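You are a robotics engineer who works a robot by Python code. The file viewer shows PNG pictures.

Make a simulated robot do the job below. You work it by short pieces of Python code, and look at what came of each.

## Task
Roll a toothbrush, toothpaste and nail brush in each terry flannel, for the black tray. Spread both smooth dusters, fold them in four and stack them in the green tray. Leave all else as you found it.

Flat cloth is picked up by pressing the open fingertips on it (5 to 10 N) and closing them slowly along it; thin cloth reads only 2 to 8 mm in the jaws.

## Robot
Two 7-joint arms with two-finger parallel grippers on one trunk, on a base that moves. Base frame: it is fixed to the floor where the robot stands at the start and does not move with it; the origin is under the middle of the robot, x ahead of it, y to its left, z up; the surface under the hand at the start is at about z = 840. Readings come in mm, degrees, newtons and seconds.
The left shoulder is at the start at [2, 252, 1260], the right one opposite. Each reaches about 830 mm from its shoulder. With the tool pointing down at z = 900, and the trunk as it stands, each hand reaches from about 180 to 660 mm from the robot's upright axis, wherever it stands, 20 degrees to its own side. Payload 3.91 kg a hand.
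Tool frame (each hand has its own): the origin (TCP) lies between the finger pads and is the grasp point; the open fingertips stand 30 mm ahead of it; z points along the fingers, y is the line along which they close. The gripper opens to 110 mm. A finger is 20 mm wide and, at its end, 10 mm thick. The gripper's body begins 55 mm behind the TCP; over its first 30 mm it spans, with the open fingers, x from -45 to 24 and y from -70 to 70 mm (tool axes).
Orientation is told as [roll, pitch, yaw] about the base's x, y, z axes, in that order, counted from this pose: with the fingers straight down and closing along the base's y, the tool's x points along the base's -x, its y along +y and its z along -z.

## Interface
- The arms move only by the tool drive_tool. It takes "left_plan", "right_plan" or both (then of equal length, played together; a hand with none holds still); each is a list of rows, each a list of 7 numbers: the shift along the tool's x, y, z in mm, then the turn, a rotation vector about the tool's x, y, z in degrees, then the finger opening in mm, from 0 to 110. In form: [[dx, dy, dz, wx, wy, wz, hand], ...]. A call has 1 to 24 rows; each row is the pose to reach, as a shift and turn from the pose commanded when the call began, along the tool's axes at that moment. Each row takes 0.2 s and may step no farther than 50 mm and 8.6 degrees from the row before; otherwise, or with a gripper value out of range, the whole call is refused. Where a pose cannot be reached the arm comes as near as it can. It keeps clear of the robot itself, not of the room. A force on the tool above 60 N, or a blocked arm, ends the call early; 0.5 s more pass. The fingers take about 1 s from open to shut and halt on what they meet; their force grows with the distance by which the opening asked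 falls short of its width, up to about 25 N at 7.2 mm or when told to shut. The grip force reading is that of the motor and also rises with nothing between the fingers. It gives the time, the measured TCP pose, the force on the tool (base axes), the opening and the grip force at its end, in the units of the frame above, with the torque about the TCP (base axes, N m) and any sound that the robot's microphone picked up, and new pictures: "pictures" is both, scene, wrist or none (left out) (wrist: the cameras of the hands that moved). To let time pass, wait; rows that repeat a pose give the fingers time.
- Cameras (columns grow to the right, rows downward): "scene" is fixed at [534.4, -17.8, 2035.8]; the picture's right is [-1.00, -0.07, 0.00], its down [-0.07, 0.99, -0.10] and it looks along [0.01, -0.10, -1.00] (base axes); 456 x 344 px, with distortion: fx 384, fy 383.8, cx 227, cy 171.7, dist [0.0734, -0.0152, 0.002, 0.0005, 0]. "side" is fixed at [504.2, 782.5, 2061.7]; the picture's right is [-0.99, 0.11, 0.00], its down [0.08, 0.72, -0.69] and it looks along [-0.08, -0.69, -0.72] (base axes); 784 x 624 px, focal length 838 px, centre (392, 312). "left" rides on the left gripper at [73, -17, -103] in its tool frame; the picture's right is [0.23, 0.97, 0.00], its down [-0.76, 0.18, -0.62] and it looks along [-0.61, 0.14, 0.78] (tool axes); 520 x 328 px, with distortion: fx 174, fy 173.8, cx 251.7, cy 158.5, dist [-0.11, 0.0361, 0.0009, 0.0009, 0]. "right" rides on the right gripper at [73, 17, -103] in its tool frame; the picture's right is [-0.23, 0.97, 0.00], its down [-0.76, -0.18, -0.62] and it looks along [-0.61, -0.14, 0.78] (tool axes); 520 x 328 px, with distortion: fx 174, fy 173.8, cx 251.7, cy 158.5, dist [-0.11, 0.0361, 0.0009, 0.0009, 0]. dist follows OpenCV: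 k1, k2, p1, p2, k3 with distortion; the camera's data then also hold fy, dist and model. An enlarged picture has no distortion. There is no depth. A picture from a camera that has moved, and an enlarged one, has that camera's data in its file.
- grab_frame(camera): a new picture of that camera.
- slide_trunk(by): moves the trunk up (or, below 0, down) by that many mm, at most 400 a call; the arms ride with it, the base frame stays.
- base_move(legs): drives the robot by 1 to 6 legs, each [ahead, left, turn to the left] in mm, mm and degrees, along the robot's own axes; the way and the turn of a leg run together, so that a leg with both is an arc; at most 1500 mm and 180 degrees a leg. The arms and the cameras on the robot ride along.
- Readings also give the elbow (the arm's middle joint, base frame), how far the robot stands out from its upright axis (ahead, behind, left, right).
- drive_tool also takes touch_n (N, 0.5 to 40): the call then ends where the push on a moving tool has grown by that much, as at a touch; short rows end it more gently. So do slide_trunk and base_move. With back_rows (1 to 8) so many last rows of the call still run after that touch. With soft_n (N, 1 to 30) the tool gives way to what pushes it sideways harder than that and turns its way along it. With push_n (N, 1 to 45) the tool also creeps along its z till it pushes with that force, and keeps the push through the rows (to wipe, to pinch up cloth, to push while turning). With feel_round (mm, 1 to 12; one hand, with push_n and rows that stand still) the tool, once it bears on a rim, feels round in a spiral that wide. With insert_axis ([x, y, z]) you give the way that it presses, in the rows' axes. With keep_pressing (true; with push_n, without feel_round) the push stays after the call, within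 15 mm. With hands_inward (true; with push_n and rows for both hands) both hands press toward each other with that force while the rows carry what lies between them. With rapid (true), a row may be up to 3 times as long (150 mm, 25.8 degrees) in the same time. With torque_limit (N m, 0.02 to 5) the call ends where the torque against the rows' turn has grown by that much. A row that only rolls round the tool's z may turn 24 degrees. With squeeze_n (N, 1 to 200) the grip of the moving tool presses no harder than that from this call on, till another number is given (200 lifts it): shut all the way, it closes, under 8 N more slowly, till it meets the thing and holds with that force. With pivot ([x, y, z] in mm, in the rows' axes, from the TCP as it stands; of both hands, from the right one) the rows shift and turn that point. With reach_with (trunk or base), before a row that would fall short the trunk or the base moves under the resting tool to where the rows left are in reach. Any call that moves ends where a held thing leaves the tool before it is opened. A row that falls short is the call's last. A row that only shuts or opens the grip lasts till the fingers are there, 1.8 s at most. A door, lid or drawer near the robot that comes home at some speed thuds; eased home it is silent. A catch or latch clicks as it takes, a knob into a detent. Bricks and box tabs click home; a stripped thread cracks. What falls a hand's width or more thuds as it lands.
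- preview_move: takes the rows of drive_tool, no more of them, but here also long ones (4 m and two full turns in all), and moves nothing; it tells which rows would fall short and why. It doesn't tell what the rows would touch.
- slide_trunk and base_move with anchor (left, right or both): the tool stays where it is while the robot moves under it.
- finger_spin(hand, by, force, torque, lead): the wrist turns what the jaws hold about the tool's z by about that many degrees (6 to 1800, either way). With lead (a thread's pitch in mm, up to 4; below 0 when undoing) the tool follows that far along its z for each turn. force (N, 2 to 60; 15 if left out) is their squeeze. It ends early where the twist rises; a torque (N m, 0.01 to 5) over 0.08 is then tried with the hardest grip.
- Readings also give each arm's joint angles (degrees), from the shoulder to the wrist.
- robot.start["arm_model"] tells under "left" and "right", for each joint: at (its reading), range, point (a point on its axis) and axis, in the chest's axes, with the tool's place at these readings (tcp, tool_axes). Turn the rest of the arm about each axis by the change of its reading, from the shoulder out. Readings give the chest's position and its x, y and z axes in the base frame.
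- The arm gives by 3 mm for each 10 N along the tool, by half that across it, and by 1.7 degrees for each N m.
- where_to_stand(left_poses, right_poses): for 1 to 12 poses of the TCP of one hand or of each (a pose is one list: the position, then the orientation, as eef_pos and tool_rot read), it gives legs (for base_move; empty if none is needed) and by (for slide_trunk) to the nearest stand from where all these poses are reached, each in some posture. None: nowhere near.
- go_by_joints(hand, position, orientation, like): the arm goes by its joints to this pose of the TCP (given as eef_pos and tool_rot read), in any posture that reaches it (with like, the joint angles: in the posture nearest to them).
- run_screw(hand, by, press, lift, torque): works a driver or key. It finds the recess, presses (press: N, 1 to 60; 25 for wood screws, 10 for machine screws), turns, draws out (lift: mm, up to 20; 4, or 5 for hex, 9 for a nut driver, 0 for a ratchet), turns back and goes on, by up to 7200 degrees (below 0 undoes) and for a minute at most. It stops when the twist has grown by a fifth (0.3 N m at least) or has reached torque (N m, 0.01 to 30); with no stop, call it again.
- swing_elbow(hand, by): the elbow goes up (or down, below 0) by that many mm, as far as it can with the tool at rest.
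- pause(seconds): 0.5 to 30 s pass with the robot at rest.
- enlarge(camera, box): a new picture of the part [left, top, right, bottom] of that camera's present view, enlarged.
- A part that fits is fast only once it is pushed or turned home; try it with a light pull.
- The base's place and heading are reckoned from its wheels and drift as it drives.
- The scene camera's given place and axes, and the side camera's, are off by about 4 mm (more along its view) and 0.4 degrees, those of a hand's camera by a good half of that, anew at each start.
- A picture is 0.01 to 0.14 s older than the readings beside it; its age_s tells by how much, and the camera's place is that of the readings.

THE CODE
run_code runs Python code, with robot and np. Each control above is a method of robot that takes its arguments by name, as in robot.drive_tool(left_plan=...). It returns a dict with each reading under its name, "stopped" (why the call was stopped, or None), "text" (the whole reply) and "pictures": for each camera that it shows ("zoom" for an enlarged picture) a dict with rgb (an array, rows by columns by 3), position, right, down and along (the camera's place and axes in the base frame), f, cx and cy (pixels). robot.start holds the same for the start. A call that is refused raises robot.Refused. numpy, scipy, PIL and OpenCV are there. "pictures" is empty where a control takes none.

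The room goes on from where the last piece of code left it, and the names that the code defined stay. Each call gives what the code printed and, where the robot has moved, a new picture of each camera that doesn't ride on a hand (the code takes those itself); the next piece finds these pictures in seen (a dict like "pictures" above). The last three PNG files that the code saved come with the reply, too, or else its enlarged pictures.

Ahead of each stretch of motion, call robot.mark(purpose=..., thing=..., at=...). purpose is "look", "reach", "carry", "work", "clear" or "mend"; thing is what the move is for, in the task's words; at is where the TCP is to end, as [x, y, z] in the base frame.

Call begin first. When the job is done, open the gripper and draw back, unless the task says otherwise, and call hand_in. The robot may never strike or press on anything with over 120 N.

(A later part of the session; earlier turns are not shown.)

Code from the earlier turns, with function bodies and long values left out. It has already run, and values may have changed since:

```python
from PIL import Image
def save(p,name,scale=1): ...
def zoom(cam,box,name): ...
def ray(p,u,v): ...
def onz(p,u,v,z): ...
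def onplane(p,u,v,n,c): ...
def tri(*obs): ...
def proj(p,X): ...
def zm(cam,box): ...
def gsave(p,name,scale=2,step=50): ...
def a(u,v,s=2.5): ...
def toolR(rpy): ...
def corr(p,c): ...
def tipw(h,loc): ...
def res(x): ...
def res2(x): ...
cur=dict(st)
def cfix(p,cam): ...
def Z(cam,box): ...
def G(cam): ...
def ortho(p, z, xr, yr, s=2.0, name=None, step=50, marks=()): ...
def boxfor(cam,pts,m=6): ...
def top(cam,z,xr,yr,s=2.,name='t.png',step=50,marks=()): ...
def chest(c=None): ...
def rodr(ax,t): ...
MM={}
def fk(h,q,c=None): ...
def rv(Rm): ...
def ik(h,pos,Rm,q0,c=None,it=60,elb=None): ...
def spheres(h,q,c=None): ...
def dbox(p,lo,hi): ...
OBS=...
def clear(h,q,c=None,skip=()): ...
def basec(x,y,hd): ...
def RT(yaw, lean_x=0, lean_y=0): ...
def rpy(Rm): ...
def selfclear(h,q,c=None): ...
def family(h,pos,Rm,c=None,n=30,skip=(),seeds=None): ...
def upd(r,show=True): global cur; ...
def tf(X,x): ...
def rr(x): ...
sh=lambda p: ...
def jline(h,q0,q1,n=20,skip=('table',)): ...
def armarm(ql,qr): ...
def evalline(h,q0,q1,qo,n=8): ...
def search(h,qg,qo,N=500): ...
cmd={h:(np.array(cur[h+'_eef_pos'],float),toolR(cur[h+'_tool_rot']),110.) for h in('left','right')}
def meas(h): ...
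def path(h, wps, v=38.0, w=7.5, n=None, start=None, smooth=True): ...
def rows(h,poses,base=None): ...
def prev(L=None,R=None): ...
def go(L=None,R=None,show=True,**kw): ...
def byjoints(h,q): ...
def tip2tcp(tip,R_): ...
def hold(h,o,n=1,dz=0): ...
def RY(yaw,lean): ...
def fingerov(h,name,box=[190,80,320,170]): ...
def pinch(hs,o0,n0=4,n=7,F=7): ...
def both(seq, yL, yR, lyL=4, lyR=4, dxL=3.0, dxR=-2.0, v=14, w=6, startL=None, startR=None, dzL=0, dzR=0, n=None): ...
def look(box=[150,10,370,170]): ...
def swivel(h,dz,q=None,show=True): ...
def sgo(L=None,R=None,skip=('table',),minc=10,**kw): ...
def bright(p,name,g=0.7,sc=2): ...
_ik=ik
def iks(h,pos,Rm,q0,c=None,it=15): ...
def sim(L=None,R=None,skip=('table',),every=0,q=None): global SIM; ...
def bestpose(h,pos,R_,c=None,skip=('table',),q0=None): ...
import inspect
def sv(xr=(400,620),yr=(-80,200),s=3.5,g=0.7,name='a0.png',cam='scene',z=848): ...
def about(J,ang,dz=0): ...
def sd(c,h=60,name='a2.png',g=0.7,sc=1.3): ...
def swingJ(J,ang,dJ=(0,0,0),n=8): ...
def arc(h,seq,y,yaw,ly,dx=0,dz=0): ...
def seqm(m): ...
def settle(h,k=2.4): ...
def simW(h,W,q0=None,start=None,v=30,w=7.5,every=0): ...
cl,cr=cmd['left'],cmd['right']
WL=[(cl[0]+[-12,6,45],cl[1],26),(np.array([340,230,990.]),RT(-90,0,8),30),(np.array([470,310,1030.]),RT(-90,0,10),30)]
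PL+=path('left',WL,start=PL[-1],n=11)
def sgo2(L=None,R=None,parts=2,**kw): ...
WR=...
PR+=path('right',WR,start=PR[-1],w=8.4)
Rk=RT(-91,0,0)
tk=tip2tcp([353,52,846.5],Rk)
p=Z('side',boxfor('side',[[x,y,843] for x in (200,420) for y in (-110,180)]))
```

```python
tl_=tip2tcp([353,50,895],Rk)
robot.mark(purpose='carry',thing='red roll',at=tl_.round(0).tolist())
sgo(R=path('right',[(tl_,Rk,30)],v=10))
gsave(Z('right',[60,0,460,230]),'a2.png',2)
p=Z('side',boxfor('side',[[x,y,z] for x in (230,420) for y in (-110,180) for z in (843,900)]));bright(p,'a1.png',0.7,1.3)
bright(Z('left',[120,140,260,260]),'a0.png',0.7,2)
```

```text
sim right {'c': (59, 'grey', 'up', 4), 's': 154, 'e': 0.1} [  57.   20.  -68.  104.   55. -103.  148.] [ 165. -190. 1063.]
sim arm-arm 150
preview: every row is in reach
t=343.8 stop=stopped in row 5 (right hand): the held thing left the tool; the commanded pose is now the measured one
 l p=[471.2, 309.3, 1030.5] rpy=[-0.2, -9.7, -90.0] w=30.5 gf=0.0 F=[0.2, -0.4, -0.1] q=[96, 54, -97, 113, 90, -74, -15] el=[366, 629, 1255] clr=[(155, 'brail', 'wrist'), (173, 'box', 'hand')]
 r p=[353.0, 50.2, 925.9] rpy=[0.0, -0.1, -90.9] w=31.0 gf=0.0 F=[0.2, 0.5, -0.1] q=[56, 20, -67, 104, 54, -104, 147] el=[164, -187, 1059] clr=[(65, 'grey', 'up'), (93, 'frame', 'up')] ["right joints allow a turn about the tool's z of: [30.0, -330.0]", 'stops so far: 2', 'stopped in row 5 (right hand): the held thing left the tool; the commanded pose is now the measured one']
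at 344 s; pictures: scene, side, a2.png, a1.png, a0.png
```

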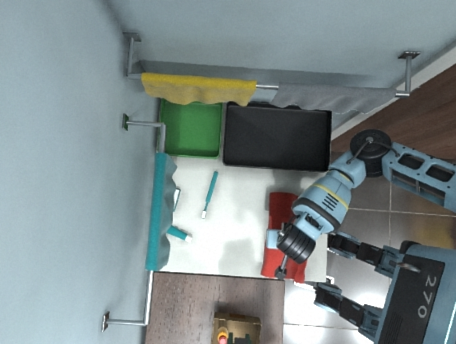

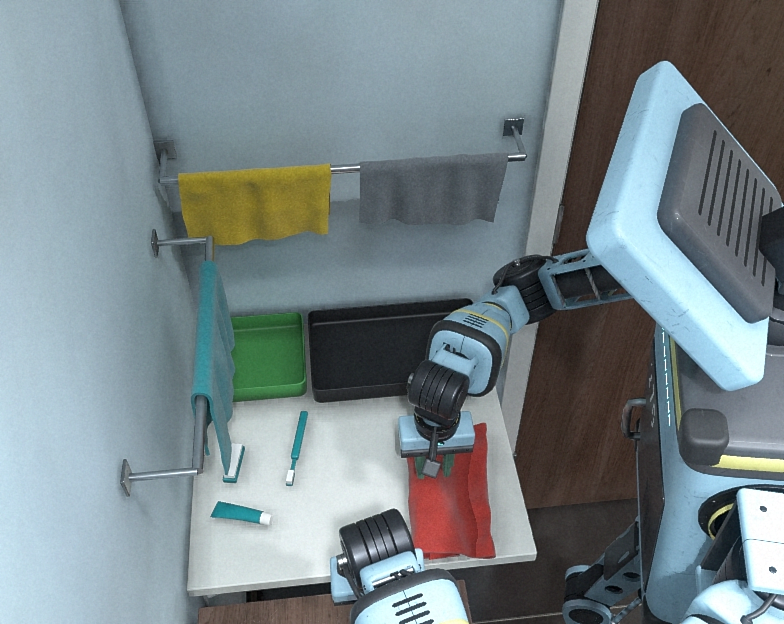

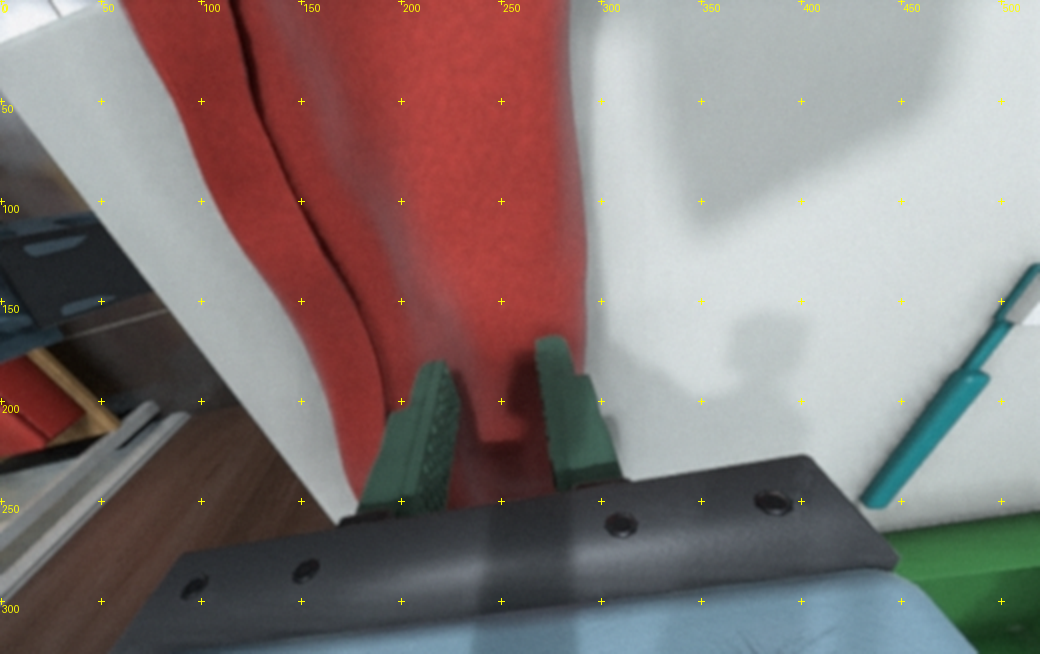

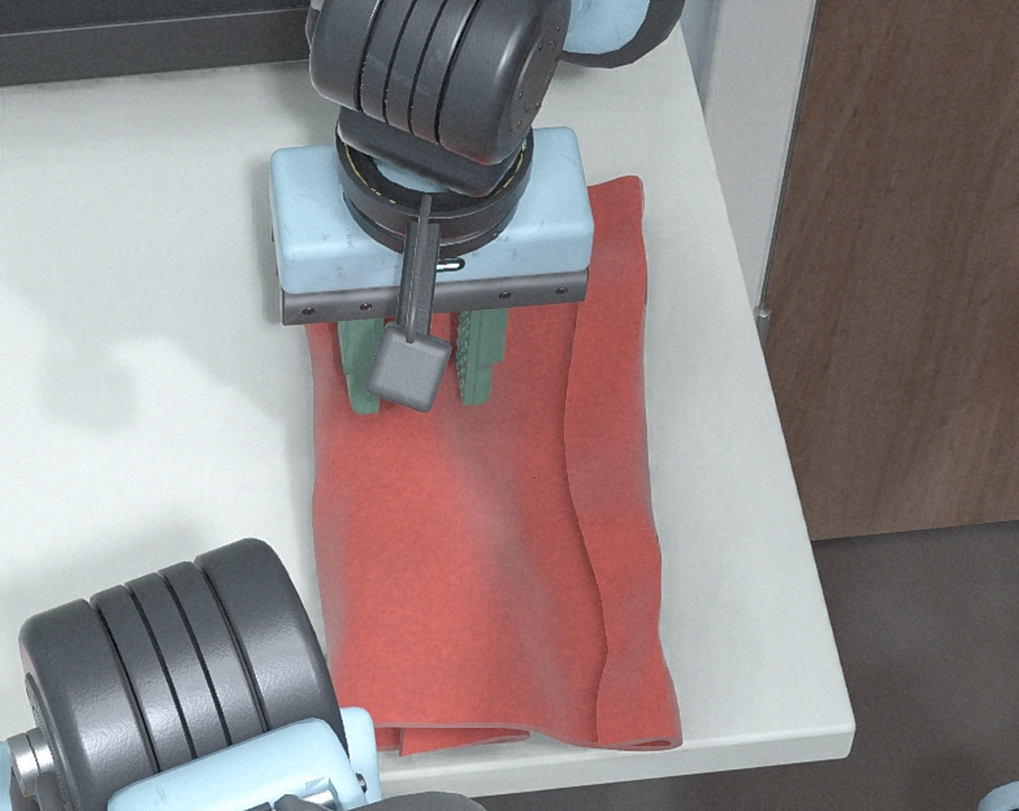

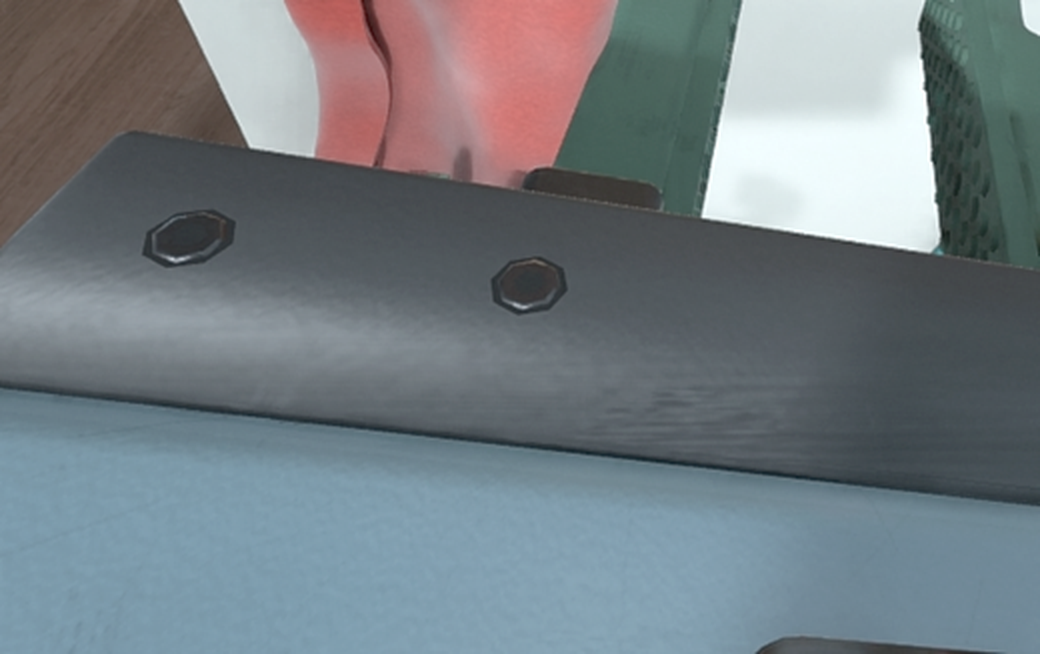

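```python
sv(xr=(220,440),yr=(-110,200),s=3)
p=Z('side',boxfor('side',[[x,y,z] for x in (250,410) for y in (130,185) for z in (840,880)]));bright(p,'a1.png',0.6,1.3)
bright(G('right'),'a2.png',0.7,2)
```

```text
at 344 s; pictures: a0.png, a1.png, a2.png
```

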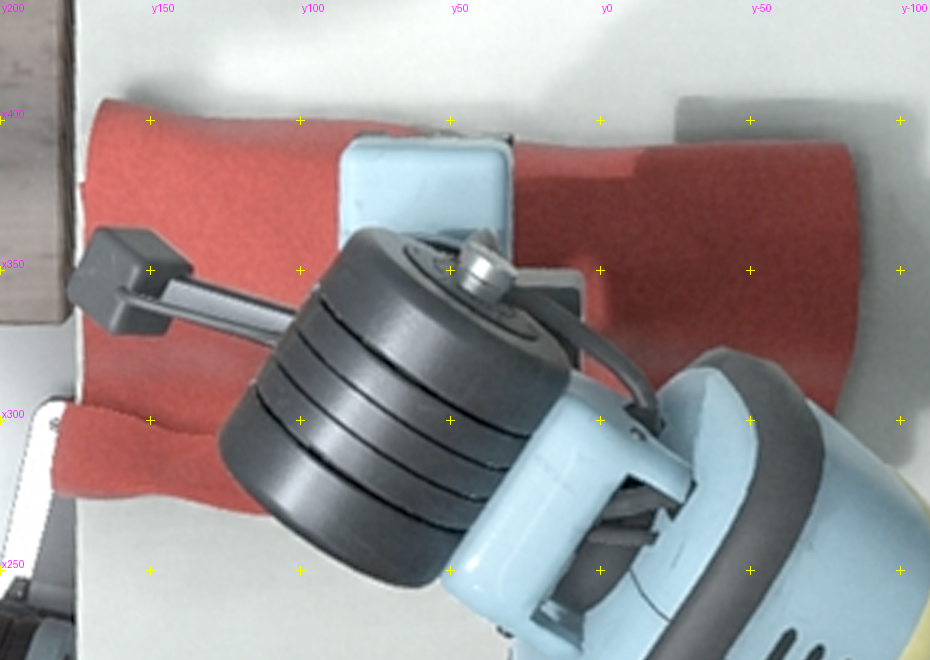

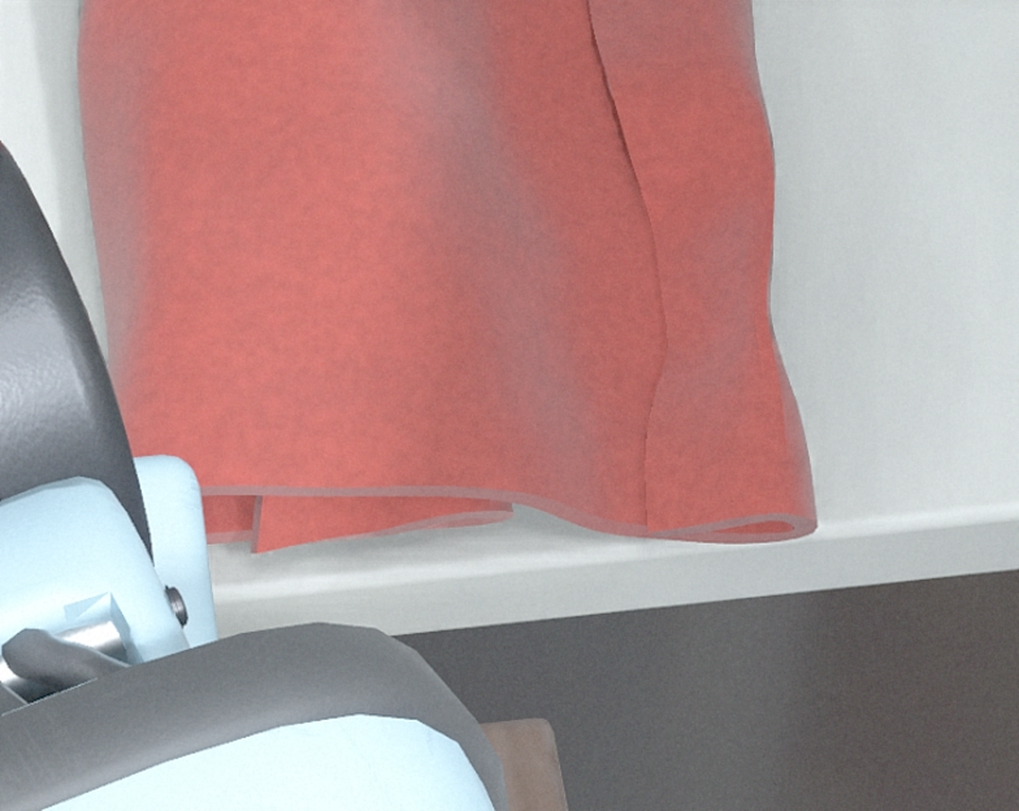

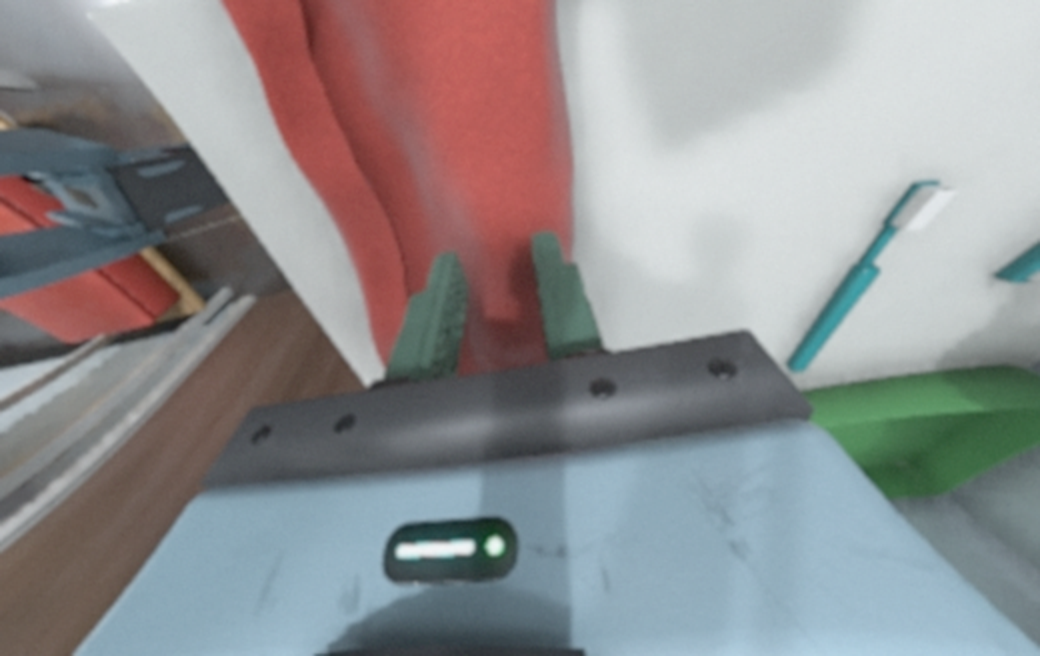

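```python
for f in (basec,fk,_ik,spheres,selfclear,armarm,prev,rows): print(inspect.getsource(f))
print({k:v for k,v in cur.items() if not k.startswith(('left','right'))})
print(robot.start['text'][:3000])
```

```text
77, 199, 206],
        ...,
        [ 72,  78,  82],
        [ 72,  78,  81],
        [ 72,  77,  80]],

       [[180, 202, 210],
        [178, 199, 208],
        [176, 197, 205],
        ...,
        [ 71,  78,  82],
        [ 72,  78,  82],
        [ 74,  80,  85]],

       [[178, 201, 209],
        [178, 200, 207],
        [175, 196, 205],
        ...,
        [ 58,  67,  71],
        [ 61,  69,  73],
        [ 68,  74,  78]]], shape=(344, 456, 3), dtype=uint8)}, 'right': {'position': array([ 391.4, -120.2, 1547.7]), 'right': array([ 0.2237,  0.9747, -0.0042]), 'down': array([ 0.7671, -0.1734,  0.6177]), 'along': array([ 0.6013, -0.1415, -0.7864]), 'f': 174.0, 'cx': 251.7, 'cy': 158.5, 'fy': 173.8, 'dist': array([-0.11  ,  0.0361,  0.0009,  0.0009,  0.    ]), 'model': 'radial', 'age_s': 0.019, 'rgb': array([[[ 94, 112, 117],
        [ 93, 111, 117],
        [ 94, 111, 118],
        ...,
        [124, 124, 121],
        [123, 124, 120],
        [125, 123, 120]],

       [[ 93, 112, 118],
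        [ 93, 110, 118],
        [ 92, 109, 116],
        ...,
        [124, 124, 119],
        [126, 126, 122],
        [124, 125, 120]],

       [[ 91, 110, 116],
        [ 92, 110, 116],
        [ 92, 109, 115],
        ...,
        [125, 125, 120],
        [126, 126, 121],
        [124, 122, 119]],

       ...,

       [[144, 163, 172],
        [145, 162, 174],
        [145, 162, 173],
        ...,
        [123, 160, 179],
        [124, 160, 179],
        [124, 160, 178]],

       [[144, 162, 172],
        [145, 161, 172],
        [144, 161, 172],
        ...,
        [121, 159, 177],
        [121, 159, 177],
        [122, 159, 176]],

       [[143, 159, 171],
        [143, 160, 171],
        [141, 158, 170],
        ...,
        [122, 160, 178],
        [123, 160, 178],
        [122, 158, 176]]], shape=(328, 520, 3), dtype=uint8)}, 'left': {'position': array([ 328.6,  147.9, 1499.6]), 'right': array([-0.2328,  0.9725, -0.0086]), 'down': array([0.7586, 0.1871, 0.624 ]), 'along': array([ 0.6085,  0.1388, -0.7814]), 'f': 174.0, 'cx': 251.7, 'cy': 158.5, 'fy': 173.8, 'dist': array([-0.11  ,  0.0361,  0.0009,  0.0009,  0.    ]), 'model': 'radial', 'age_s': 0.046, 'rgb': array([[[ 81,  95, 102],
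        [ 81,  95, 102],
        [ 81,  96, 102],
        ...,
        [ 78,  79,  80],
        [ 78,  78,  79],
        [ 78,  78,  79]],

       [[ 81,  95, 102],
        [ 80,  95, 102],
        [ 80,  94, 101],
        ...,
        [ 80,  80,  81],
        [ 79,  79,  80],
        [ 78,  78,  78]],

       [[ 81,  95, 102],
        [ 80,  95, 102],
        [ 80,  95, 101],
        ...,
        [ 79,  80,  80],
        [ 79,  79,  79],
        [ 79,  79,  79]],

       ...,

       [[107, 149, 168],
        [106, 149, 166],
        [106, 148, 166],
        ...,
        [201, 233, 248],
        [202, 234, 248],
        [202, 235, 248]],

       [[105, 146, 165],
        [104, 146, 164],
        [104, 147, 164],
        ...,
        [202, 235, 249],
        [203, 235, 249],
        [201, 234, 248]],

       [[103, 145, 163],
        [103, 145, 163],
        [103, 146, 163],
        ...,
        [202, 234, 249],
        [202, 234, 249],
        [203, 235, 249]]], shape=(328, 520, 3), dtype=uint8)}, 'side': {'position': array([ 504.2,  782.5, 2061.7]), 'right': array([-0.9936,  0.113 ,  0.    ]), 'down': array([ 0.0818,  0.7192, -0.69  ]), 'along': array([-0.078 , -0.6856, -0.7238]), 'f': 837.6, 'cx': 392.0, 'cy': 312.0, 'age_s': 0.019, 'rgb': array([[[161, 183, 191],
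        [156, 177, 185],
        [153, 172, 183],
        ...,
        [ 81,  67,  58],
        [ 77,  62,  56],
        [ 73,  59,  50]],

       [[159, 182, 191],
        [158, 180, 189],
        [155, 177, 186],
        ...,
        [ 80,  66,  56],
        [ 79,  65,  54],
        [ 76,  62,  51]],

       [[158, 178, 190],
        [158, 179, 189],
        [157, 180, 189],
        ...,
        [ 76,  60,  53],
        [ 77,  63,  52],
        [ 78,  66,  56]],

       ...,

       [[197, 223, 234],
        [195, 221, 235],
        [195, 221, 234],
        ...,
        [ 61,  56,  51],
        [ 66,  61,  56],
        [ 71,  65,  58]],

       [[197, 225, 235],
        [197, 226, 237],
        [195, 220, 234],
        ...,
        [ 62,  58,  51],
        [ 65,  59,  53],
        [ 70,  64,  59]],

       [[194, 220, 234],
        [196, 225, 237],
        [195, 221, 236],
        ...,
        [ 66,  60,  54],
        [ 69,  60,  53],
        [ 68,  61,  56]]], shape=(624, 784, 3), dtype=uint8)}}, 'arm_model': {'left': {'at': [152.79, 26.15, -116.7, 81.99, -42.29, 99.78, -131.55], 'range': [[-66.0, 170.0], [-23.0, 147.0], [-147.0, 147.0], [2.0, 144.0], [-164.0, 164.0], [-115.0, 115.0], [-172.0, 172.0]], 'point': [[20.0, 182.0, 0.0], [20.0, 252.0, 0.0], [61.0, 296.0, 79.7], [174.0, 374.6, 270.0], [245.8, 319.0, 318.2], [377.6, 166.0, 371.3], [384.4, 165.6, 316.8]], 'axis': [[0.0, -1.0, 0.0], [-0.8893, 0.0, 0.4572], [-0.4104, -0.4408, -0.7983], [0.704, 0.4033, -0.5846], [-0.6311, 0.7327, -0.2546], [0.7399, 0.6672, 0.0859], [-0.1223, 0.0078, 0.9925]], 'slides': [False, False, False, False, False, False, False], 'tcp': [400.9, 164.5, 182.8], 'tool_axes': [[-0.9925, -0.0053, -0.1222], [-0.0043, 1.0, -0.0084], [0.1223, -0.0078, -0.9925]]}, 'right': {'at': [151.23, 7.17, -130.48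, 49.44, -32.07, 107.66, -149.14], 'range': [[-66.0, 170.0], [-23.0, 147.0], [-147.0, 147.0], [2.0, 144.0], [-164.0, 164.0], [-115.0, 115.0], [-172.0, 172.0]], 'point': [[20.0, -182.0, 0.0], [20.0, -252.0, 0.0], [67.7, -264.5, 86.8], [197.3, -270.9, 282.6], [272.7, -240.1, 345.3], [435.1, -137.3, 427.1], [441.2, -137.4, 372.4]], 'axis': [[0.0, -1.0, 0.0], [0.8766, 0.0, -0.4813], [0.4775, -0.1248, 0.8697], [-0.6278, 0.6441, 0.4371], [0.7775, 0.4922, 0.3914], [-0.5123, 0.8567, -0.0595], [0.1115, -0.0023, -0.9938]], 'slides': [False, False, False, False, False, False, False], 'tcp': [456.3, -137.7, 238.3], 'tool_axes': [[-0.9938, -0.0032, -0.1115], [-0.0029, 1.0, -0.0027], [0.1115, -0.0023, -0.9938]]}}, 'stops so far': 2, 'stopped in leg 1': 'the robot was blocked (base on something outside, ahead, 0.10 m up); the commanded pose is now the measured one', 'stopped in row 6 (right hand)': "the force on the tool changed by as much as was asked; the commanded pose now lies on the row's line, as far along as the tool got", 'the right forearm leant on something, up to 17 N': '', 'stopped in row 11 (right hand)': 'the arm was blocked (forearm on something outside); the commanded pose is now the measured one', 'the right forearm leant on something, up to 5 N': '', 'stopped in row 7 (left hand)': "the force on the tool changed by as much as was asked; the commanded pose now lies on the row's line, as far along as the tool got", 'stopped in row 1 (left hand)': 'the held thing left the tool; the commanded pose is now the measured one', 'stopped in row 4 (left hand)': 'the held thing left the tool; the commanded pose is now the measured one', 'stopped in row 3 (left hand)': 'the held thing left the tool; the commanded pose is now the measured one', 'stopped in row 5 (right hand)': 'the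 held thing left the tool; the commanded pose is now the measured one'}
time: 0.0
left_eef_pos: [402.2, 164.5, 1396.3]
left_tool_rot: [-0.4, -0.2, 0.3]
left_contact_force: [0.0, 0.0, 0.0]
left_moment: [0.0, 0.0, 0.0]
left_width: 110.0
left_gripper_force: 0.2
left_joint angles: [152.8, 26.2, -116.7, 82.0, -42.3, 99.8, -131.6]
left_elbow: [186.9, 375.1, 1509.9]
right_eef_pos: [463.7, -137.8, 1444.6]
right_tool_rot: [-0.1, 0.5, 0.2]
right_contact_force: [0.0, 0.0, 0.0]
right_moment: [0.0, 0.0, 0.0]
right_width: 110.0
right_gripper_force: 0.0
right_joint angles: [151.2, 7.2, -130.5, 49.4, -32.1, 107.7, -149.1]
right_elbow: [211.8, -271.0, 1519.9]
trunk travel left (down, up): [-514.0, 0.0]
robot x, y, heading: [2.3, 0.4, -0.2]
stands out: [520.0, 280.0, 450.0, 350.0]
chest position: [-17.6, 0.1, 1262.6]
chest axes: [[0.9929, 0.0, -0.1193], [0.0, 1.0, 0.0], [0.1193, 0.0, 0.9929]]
at 344 s; pictures: none, as the robot has not moved
```

```python
def bp(h,pos,R_,c,skip=('table','trays'),seeds=None):
    m=MM[h]; soft=m[4].copy(); soft[:,0]+=9.5; soft[:,1]-=9.5; MM[h]=m[:4]+(soft,); out=[]
    try:
        for s in seeds or ([[30,15,-30,100,30,-100],[10,10,-5,110,15,-90],[55,20,-55,70,45,-90]] if h=='right' else [[80,15,-95,70,70,-70],[55,10,-60,60,50,-85]]):
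            for j7 in(-60,60):
                q,e,er=_ik(h,np.array(pos,float),R_,s+[j7],c,it=25)
                if e+er<1.5:
                    cl=clear(h,q,c,skip)[0]; sc=selfclear(h,q,c); out.append((min(cl[0],sc),cl,sc,q.round(0),fk(h,q,c)[0][3].round(0))); break
    finally: MM[h]=m
    return max(out,key=lambda o:o[0]) if out else None
import time; t0=time.time()
lnL,lnR=-8,-34
pick={'left':(tip2tcp([368,100,846],RY(-90,lnL)),RY(-90,lnL)),'right':(tip2tcp([368,18,849],RY(90,lnR)),RY(90,lnR))}
def place(y,xc=372,z=4):
    return {'left':(tip2tcp([xc+53,y,846+z],RY(-180,lnL)),RY(-180,lnL)),'right':(tip2tcp([xc-27,y,849+z],RY(0,lnR)),RY(0,lnR))}
for bx,by,hd in [(20,100,-30),(30,100,-40),(40,60,-30),(40,80,-45),(30,140,-45),(30,140,-55),(20,180,-55),(40,100,-55),(50,40,-30),(50,60,-40)]:
    c=basec(bx,by,hd); s='%s '%((bx,by,hd),)
    for nm,P in (('pick',pick),('y-210',place(-210)),('y-265',place(-265,z=45))):
        for h in('left','right'):
            r=bp(h,*P[h],c); s+=' | %s %s %s'%(nm,h[0],None if r is None else (r[0],r[1][1],int(r[3][3])))
    print(s)
print(time.time()-t0)
```

```text
(20, 100, -30)  | pick l (111, 'box', 125) | pick r (65, 'frame', 81) | y-210 l None | y-210 r (34, 'grey', 112) | y-265 l None | y-265 r (6, 'grey', 113)
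(30, 100, -40)  | pick l None | pick r (65, 'frame', 73) | y-210 l (21, 'yellow', 53) | y-210 r (41, 'frame', 106) | y-265 l (-27, 'yellow', 28) | y-265 r (6, 'grey', 106)
(40, 60, -30)  | pick l (111, 'box', 132) | pick r (40, 'frame', 85) | y-210 l (21, 'yellow', 53) | y-210 r (21, 'grey', 117) | y-265 l None | y-265 r (6, 'grey', 120)
(40, 80, -45)  | pick l None | pick r (67, 'frame', 71) | y-210 l (21, 'yellow', 70) | y-210 r (43, 'frame', 105) | y-265 l (-27, 'yellow', 56) | y-265 r (6, 'grey', 105)
(30, 140, -45)  | pick l (111, 'box', 132) | pick r (69, 'grey', 66) | y-210 l (21, 'yellow', 45) | y-210 r (56, 'frame', 98) | y-265 l None | y-265 r (6, 'grey', 96)
(30, 140, -55)  | pick l None | pick r None | y-210 l (21, 'yellow', 64) | y-210 r (58, 'grey', 88) | y-265 l (-27, 'yellow', 47) | y-265 r (6, 'grey', 86)
(20, 180, -55)  | pick l None | pick r None | y-210 l (21, 'yellow', 46) | y-210 r (58, 'grey', 81) | y-265 l None | y-265 r (6, 'grey', 77)
(40, 100, -55)  | pick l None | pick r None | y-210 l (21, 'yellow', 78) | y-210 r (58, 'grey', 95) | y-265 l (-27, 'yellow', 65) | y-265 r (6, 'grey', 93)
(50, 40, -30)  | pick l None | pick r (29, 'frame', 87) | y-210 l (21, 'yellow', 63) | y-210 r (8, 'grey', 120) | y-265 l (-27, 'yellow', 46) | y-265 r (6, 'grey', 123)
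(50, 60, -40)  | pick l None | pick r (53, 'frame', 79) | y-210 l (21, 'yellow', 70) | y-210 r (32, 'frame', 112) | y-265 l (-27, 'yellow', 57) | y-265 r (6, 'grey', 113)
2.7780942916870117
at 344 s; pictures: none, as the robot has not moved
```

```python
def simc(L,R,cs,q,skip=('table','trays'),verbose=True):
    # like sim, with a chest per row
    q=dict(q); n=max(len(L or []),len(R or [])); worst={}; aa=1e9
    for k in range(n):
        c=cs[min(k,len(cs)-1)] if isinstance(cs,list) else cs
        for h,Pl in(('left',L),('right',R)):
            if not Pl: continue
            p,R_,_=Pl[min(k,len(Pl)-1)]; q[h],e,er=iks(h,p,R_,q[h],c)
            cl=clear(h,q[h],c,skip)[0]; w=worst.setdefault(h,dict(c=(1e9,),s=1e9,e=0))
            w['c']=min(w['c'],cl+(k,)); w['s']=min(w['s'],selfclear(h,q[h],c)); w['e']=max(w['e'],round(float(e+er),1))
        A=spheres('left',q['left'],c);B=spheres('right',q['right'],c)
        aa=min(aa,round(min(np.linalg.norm(p-q_)-r-s for p,r,_ in A for q_,s,_ in B)))
    if verbose:
        for h in worst: print('  ',h,worst[h],q[h].round(0),fk(h,q[h],c)[0][3].round(0))
        print('   arm-arm',aa)
    return q
lnL,lnR=-12,-34
def pairpose(C,yaw,roll,oL=0,oR=0,dL=41,dR=-41,lx0=0):
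    # C: point on the roll's bottom line midway between the grips; yaw: turn of the roll; roll: lean toward the tail side
    Rz=rodr([0,0,1],np.radians(yaw))@rodr([0,1,0],np.radians(-roll)); out=[]
    for d,R_,dz,o in((dL,RY(-90,lnL),1.,oL),(dR,RY(90,lnR),4.5,oR)):
        R2=Rz@R_; out.append((tip2tcp(np.array(C,float)+[0,0,12]+Rz@np.array([0,d,dz-12]),R2),R2,o))
    return out
def pairpath(keys,v=25,w=7):
    # keys: (C,yaw,roll)
    K=[np.r_[k[0],k[1],k[2]].astype(float) for k in keys]; L=[];R=[]
    for A_,B_ in zip(K,K[1:]):
        n=max(1,int(np.ceil(max(np.linalg.norm(B_[:3]-A_[:3])/v,np.hypot(*(B_[3:]-A_[3:]))/w))))
        for i in range(1,n+1):
            s=A_+(B_-A_)*i/n; l,r=pairpose(s[:3],s[3],s[4]); L.append(l); R.append(r)
    return L,R
q0={h:np.array(cur[h+'_joint angles']) for h in cmd}
pre=pairpose([368,59,900],0,0,75,75)
cmd['right']=meas('right')+(31.,); cmd['left']=meas('left')+(30.,)
Rm=RT(0,-8,-12)
WR=[(np.array([350,20,945.]),Rm,55),pre[1]]
PR0=path('right',WR,w=8.4); PL0=[cmd['left']]*(len(PR0)-12)+path('left',[pre[0]],n=12)
print('approach',len(PR0)); q1=simc(PL0,PR0,None,q0)
carry=[([368,59,845],0,0),([368,55,900],-5,3),([375,-30,935],-40,10),([378,-150,935],-80,18),([378,-255,925],-90,24),([378,-235,885],-90,16),([378,-207,851],-90,4)]
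PLc,PRc=pairpath(carry)
for B in [(30,140,-45),(35,125,-42),(25,150,-48),(40,110,-40)]:
    print(B); cs=[basec(*(np.array([14.2,206.3,-16])*(1-t)+np.array(B)*t)) for t in np.linspace(0.1,1,10)]
    q2=simc([pre[0]]*10,[pre[1]]*10,cs,q1)
    g=pairpose([368,59,845],0,0); q3=simc(path('left',[g[0]],start=pre[0],n=3),path('right',[g[1]],start=pre[1],n=3),cs[-1],q2,verbose=False)
    simc(PLc,PRc,cs[-1],q3)
```

```text
approach 22
   left {'c': (131, 'box', 'hand', 18), 's': 183, 'e': 0} [  85.   19. -101.  104.   72.  -66.   14.] [ 410.  443. 1187.]
   right {'c': (-9, 'frame', 'up', 17), 's': 164, 'e': 0} [ 64.  40. -76.  99.  93. -65. -56.] [ 118. -284. 1120.]
   arm-arm 79
(30, 140, -45)
   left {'c': (137, 'box', 'hand', 0), 's': 122, 'e': 0} [  81.   62. -107.  140.   53.  -67.   40.] [ 528.  395. 1202.]
   right {'c': (0, 'frame', 'up', 0), 's': 123, 'e': 0} [ 69.  -1. -83.  74.  93. -74. -67.] [  84. -224. 1109.]
   arm-arm 79
   left {'c': (18, 'yellow', 'wrist', 19), 's': 120, 'e': 0} [  83.    7. -103.   51.  101.  -66.  -94.] [ 442.   96. 1172.]
   right {'c': (-17, 'rwall', 'up', 19), 's': 119, 'e': 0} [ 55.  28. -76. 101.  34. -60.  27.] [ -77. -296. 1059.]
   arm-arm 79
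(35, 125, -42)
   left {'c': (137, 'box', 'hand', 0), 's': 119, 'e': 0} [  81.   61. -108.  140.   53.  -67.   38.] [ 520.  400. 1201.]
   right {'c': (-2, 'frame', 'up', 0), 's': 130, 'e': 0} [ 68.   3. -83.  79.  91. -72. -62.] [  96. -249. 1105.]
   arm-arm 79
   left {'c': (18, 'yellow', 'wrist', 19), 's': 116, 'e': 0} [  83.    5. -103.   53.  100.  -66.  -94.] [ 443.   96. 1173.]
   right {'c': (-40, 'rwall', 'up', 19), 's': 125, 'e': 0} [ 52.  31. -76. 106.  31. -62.  32.] [ -68. -318. 1056.]
   arm-arm 79
(25, 150, -48)
   left {'c': (137, 'box', 'hand', 0), 's': 125, 'e': 0} [  81.   64. -107.  140.   52.  -67.   42.] [ 533.  391. 1204.]
   right {'c': (2, 'frame', 'up', 0), 's': 115, 'e': 0} [ 70.  -4. -83.  68.  94. -75. -72.] [  76. -201. 1113.]
   arm-arm 79
   left {'c': (18, 'yellow', 'wrist', 19), 's': 123, 'e': 0} [  83.    9. -103.   52.  101.  -66.  -93.] [ 446.   96. 1173.]
   right {'c': (2, 'rwall', 'up', 19), 's': 111, 'e': 0} [ 57.  25. -77.  96.  37. -58.  24.] [ -83. -276. 1063.]
   arm-arm 79
(40, 110, -40)
   left {'c': (137, 'box', 'hand', 0), 's': 114, 'e': 0} [  81.   61. -108.  141.   52.  -67.   37.] [ 515.  403. 1201.]
   right {'c': (-4, 'frame', 'up', 0), 's': 133, 'e': 0} [ 68.   4. -84.  83.  89. -70. -58.] [ 106. -268. 1102.]
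   arm-arm 79
   left {'c': (18, 'yellow', 'wrist', 19), 's': 112, 'e': 0} [  83.    5. -104.   56.  100.  -66.  -92.] [ 450.   96. 1174.]
   right {'c': (-58, 'rwall', 'up', 19), 's': 125, 'e': 0} [ 51.  32. -75. 110.  28. -64.  35.] [ -60. -337. 1052.]
   arm-arm 79
at 344 s; pictures: none, as the robot has not moved
```

```python
lnL,lnR=-14,-30
pre=pairpose([368,59,898],0,0,75,75)
Rm=RT(20,-6,-20); mid=(np.array([356,20,935.]),Rm,55)
PRa=path('right',[mid],w=8.4); print(len(PRa))
q1=simc(None,PRa,None,q0)
q1['right']=swivel('right',-75,q1['right'])
PRb=path('right',[pre[1]],w=8.4,start=mid); PLb=path('left',[pre[0]],n=len(PRb)); print(len(PRb))
q2=simc(PLb,PRb,None,q1)
g=pairpose([368,59,845],0,0); q3=simc(path('left',[g[0]],start=pre[0],n=3),path('right',[g[1]],start=pre[1],n=3),None,q2)
c1=[([368,59,845],0,0),([372,55,900],-5,3),([400,-20,935],-38,10)]
PL1,PR1=pairpath(c1); print('lift'); q4=simc(PL1,PR1,None,q3)
c2=[c1[-1],([385,-150,935],-80,18),([378,-255,925],-90,24),([378,-235,885],-90,16),([378,-207,851],-90,4)]
PL2,PR2=pairpath(c2)
for B in [(30,140,-45),(25,150,-48),(25,160,-52)]:
    print(B); cs=[basec(*(np.array([14.2,206.3,-16])*(1-t)+np.array(B)*t)) for t in np.linspace(0.1,1,10)]
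    q5=simc([PL1[-1]]*10,[PR1[-1]]*10,cs,q4)
    simc(PL2,PR2,cs[-1],q5)
```

```text
14
   right {'c': (7, 'frame', 'up', 13), 's': 164, 'e': 0} [ 64.  37. -76. 109.  72. -73.  30.] [ 129. -273. 1115.]
   arm-arm 156
swivel -75 [ 46.  30. -52. 109.  61. -90.  23.] [ 101. -229. 1038.] [(51, 'frame', 'up'), (69, 'rwall', 'up'), (75, 'grey', 'fore')] 180
9
   left {'c': (126, 'box', 'hand', 6), 's': 186, 'e': 0} [  84.   21. -101.  105.   70.  -65.   14.] [ 409.  451. 1183.]
   right {'c': (30, 'frame', 'up', 7), 's': 183, 'e': 0} [ 50.  33. -55. 100.  78. -82. -54.] [ 105. -250. 1061.]
   arm-arm 76
   left {'c': (96, 'box', 'hand', 2), 's': 180, 'e': 0} [  79.   19. -104.  100.   66.  -60.   13.] [ 401.  445. 1155.]
   right {'c': (33, 'frame', 'up', 0), 's': 187, 'e': 0} [ 47.  32. -57.  94.  75. -77. -60.] [  97. -239. 1044.]
   arm-arm 76
lift
   left {'c': (106, 'box', 'hand', 0), 's': 158, 'e': 0} [ 88.   8. -99.  82.  84. -62. -39.] [ 406.  377. 1208.]
   right {'c': (-2, 'frame', 'up', 6), 's': 192, 'e': 0} [ 41.  46. -47. 120.  55. -73. -15.] [  34. -294. 1069.]
   arm-arm 76
(30, 140, -45)
   left {'c': (103, 'teal', 'fore', 9), 's': 170, 'e': 0} [  90.   56. -105.  125.   67.  -60.   -9.] [ 539.  353. 1228.]
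   right {'c': (4, 'frame', 'up', 0), 's': 128, 'e': 0} [ 54.  10. -64. 100.  53. -78. -26.] [  10. -239. 1045.]
   arm-arm 76
   left {'c': (17, 'yellow', 'wrist', 11), 's': 151, 'e': 0} [  82.    6. -100.   49.  101.  -68.  -96.] [ 440.   97. 1167.]
   right {'c': (25, 'grey', 'wrist', 11), 's': 132, 'e': 0} [ 41.  20. -56. 100.  30. -73.  12.] [ -75. -240. 1004.]
   arm-arm 76
(25, 150, -48)
   left {'c': (102, 'teal', 'fore', 9), 's': 170, 'e': 0} [  90.   58. -105.  126.   67.  -60.   -8.] [ 543.  351. 1230.]
   right {'c': (7, 'frame', 'up', 0), 's': 123, 'e': 0} [ 56.   7. -65.  96.  55. -77. -30.] [ 1.000e+00 -2.210e+02  1.051e+03]
   arm-arm 76
   left {'c': (17, 'yellow', 'wrist', 11), 's': 158, 'e': 0} [  82.    9. -100.   50.  102.  -67.  -96.] [ 444.   97. 1168.]
   right {'c': (25, 'grey', 'wrist', 11), 's': 127, 'e': 0} [ 43.  17. -57.  95.  31. -72.   8.] [ -78. -221. 1008.]
   arm-arm 76
(25, 160, -52)
   left {'c': (97, 'teal', 'fore', 9), 's': 171, 'e': 0} [  90.   62. -105.  128.   65.  -60.   -5.] [ 555.  345. 1231.]
   right {'c': (9, 'frame', 'up', 0), 's': 117, 'e': 0} [ 57.   4. -66.  91.  57. -77. -34.] [  -7. -201. 1056.]
   arm-arm 76
   left {'c': (17, 'yellow', 'wrist', 11), 's': 169, 'e': 0} [  82.   14. -101.   54.  102.  -66.  -93.] [ 460.   96. 1171.]
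   right {'c': (25, 'grey', 'wrist', 11), 's': 121, 'e': 0} [ 46.  13. -58.  90.  33. -71.   4.] [ -80. -200. 1013.]
   arm-arm 76
at 344 s; pictures: none, as the robot has not moved
```

```python
import inspect
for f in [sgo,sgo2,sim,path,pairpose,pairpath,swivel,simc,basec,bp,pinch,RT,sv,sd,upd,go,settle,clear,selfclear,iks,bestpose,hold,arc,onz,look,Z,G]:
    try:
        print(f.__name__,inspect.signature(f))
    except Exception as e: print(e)
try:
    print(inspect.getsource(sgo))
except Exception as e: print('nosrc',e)
print(OBS)
print(cur.keys())
sv((200,760),(-360,190),1.6,'t.png')
```

```text
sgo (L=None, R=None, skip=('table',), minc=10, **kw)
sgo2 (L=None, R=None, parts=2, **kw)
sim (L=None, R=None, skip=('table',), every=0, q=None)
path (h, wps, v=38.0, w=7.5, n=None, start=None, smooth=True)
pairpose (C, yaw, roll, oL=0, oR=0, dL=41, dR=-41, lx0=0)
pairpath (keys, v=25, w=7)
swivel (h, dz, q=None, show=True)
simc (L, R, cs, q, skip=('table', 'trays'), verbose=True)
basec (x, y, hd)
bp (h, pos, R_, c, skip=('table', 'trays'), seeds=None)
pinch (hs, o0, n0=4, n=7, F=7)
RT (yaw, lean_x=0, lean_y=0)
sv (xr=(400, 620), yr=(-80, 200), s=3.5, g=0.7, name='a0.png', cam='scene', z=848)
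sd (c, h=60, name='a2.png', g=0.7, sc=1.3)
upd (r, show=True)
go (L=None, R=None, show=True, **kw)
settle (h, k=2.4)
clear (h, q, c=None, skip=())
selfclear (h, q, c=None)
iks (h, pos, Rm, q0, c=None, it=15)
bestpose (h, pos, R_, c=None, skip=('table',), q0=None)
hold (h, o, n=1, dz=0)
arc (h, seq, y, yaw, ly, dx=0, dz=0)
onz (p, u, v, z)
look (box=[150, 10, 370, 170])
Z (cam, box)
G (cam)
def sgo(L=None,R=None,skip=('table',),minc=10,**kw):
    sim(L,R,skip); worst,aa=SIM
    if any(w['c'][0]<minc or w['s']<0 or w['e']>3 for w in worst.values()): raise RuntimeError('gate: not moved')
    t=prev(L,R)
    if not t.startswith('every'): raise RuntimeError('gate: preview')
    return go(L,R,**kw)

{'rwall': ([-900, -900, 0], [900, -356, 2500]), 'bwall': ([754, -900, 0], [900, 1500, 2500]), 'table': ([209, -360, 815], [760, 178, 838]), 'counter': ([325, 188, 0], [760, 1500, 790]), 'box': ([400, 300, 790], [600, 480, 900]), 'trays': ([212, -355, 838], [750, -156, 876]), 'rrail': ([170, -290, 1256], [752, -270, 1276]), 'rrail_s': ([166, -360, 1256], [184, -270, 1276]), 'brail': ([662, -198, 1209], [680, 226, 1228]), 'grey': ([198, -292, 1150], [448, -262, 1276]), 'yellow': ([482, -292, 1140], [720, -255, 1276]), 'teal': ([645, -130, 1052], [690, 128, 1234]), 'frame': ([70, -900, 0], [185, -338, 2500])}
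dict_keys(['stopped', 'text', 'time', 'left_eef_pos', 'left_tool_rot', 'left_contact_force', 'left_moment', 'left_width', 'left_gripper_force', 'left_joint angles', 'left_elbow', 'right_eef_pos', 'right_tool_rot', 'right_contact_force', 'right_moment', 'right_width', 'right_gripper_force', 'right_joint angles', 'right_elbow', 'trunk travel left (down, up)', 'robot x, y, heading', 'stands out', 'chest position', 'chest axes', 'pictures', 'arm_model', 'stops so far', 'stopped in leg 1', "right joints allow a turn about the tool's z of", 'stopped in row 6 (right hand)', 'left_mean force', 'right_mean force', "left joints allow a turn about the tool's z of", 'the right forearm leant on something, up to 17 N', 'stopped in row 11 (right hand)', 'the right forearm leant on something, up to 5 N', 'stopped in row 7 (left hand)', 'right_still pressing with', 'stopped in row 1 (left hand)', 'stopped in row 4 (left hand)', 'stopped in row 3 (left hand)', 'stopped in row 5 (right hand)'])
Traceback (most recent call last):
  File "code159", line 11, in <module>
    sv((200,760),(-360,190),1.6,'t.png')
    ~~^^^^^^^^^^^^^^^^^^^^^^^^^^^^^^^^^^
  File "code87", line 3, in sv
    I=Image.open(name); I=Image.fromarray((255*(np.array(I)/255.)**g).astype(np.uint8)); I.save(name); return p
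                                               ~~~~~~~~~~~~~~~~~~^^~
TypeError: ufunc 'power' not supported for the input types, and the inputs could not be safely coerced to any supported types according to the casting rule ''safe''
at 344 s; pictures: a0.png
```

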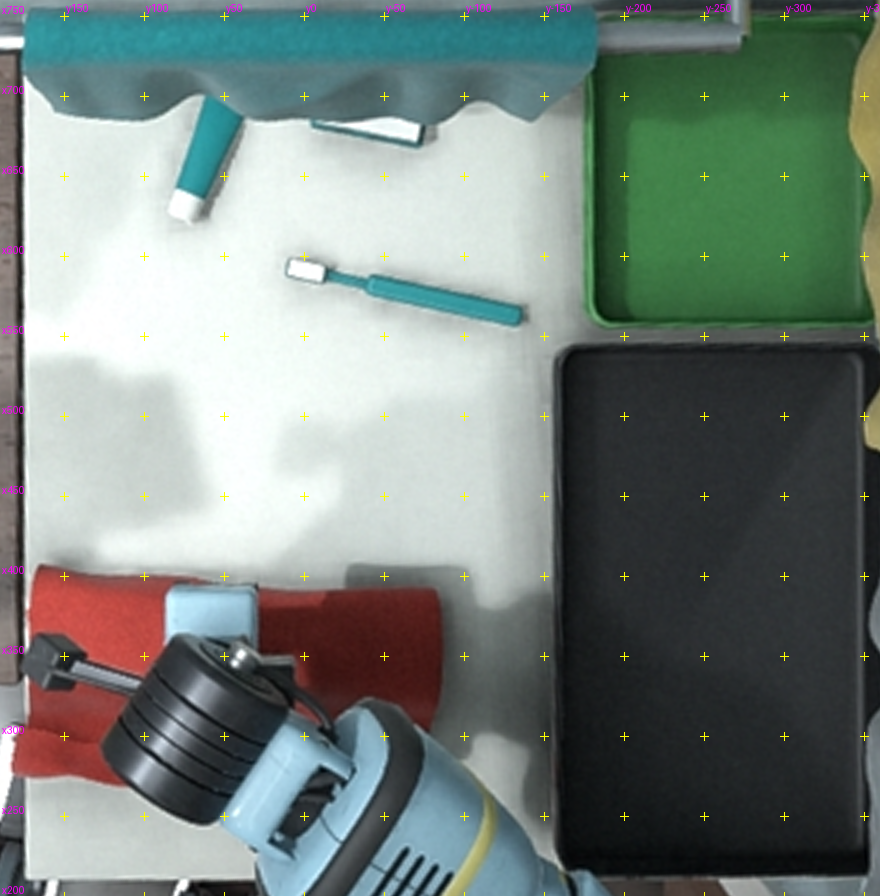

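```python
p=robot.grab_frame(camera='side')['pictures']['side']
Image.fromarray(p['rgb']).save('a1.png')
sd((360,45,860),170,'a2.png')
```

```text
at 344 s; pictures: a1.png, a2.png
```

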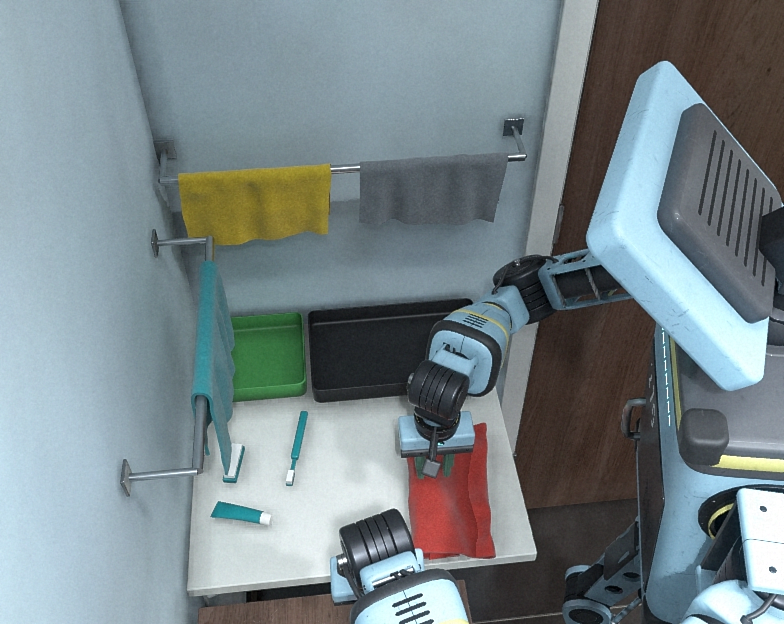

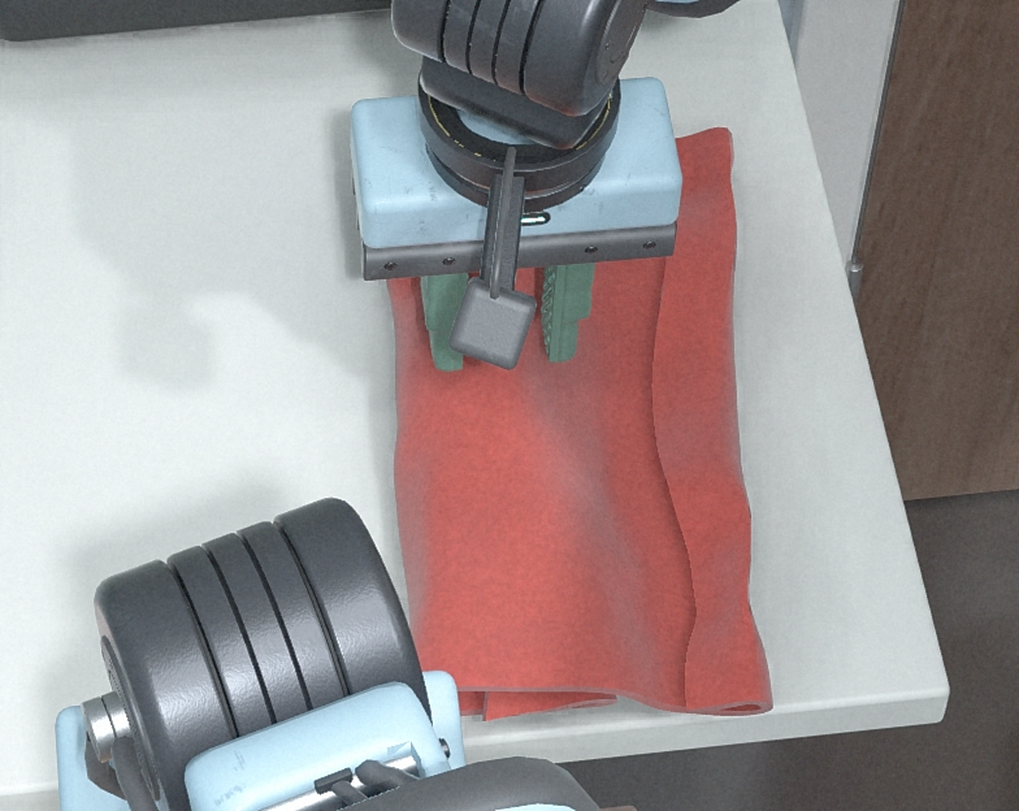

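```python
print(cur['robot x, y, heading'],cur['chest position'],cur['right_joint angles'],cur['left_joint angles'])
print(MM['right'][4],MM['left'][4])
preL,preR=pairpose([368,59,898],0,0,75,75)
print(preL[0],preR[0])
print(bp('right',preR[0],preR[1],None)); print(bp('left',preL[0],preL[1],None))
```

```text
[14.2, 206.3, -16.0] [-4.7, 212.9, 1262.8] [56.0, 19.7, -67.0, 104.2, 53.8, -104.0, 146.9] [96.2, 53.5, -96.9, 112.7, 89.7, -74.1, -15.2]
[[ -66.  170.]
 [ -23.  147.]
 [-147.  147.]
 [   2.  144.]
 [-164.  164.]
 [-115.  115.]
 [-172.  172.]] [[ -66.  170.]
 [ -23.  147.]
 [-147.  147.]
 [   2.  144.]
 [-164.  164.]
 [-115.  115.]
 [-172.  172.]]
[368.         107.25765687 928.10887179] [368.           3.         928.48076211]
(93, (93, 'grey', 'fore'), 133, array([  35.,   18.,  -29.,  100.,   60., -102.,  -62.]), array([  87., -169.,  989.]))
(130, (130, 'box', 'hand'), 181, array([ 73.,  22., -89., 105.,  64., -75.,  10.]), array([ 392.,  460., 1131.]))
at 344 s; pictures: none, as the robot has not moved
```

```python
def jsim(h,q1,q0=None,c=None,skip=('table',),n=20,show=True):
    q0=np.array(cur[h+'_joint angles'] if q0 is None else q0,float); o='left' if h=='right' else 'right'; out=[]
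    for t in np.linspace(0,1,n+1):
        q=q0+(np.array(q1,float)-q0)*t; P,Rr,_=fk(h,q,c); tip=P[7]+Rr@[0,0,30]
        qq={h:q,o:np.array(cur[o+'_joint angles'])}
        out.append((round(t,2),tip.round(0),clear(h,q,c,skip)[0],selfclear(h,q,c),armarm(qq['left'],qq['right'])))
    if show:
        for o_ in out[::2]: print(*o_)
    return out
qR,e,er=iks('right',preR[0],preR[1],[35,18,-29,100,60,-102,-62])
qL,e,er=iks('left',preL[0],preL[1],[73,22,-89,105,64,-75,10])
_=jsim('right',qR)
q={'left':qL,'right':qR}
PL,PR=pairpath([([368,59,898],0,0),([370,59,845],0,0),([372,59,905],0,0),([400,-20,935],-38,10)])
q1=simc(PL,PR,None,q)
```

```text
0.0 [353.  50. 896.] (65, 'grey', 'up') 159 151
0.1 [355.  52. 898.] (74, 'grey', 'up') 157 160
0.2 [357.  54. 900.] (83, 'grey', 'up') 154 178
0.3 [359.  54. 902.] (92, 'grey', 'up') 151 203
0.4 [361.  52. 904.] (100, 'frame', 'up') 148 212
0.5 [363.  50. 905.] (102, 'frame', 'up') 145 217
0.6 [365.  46. 906.] (104, 'frame', 'up') 143 227
0.7 [366.  40. 906.] (106, 'frame', 'up') 140 241
0.8 [367.  34. 905.] (104, 'grey', 'fore') 137 259
0.9 [368.  27. 904.] (98, 'grey', 'fore') 135 280
1.0 [368.  18. 903.] (90, 'trays', 'hand') 133 291
   left {'c': (95, 'box', 'hand', 2), 's': 156, 'e': 0} [ 81.   9. -88.  82.  75. -70. -40.] [ 398.  382. 1168.]
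   right {'c': (66, 'grey', 'fore', 10), 's': 127, 'e': 0} [ 23.  23. -19. 120.  42. -95. -34.] [  23. -183.  971.]
   arm-arm 76
at 344 s; pictures: none, as the robot has not moved
```

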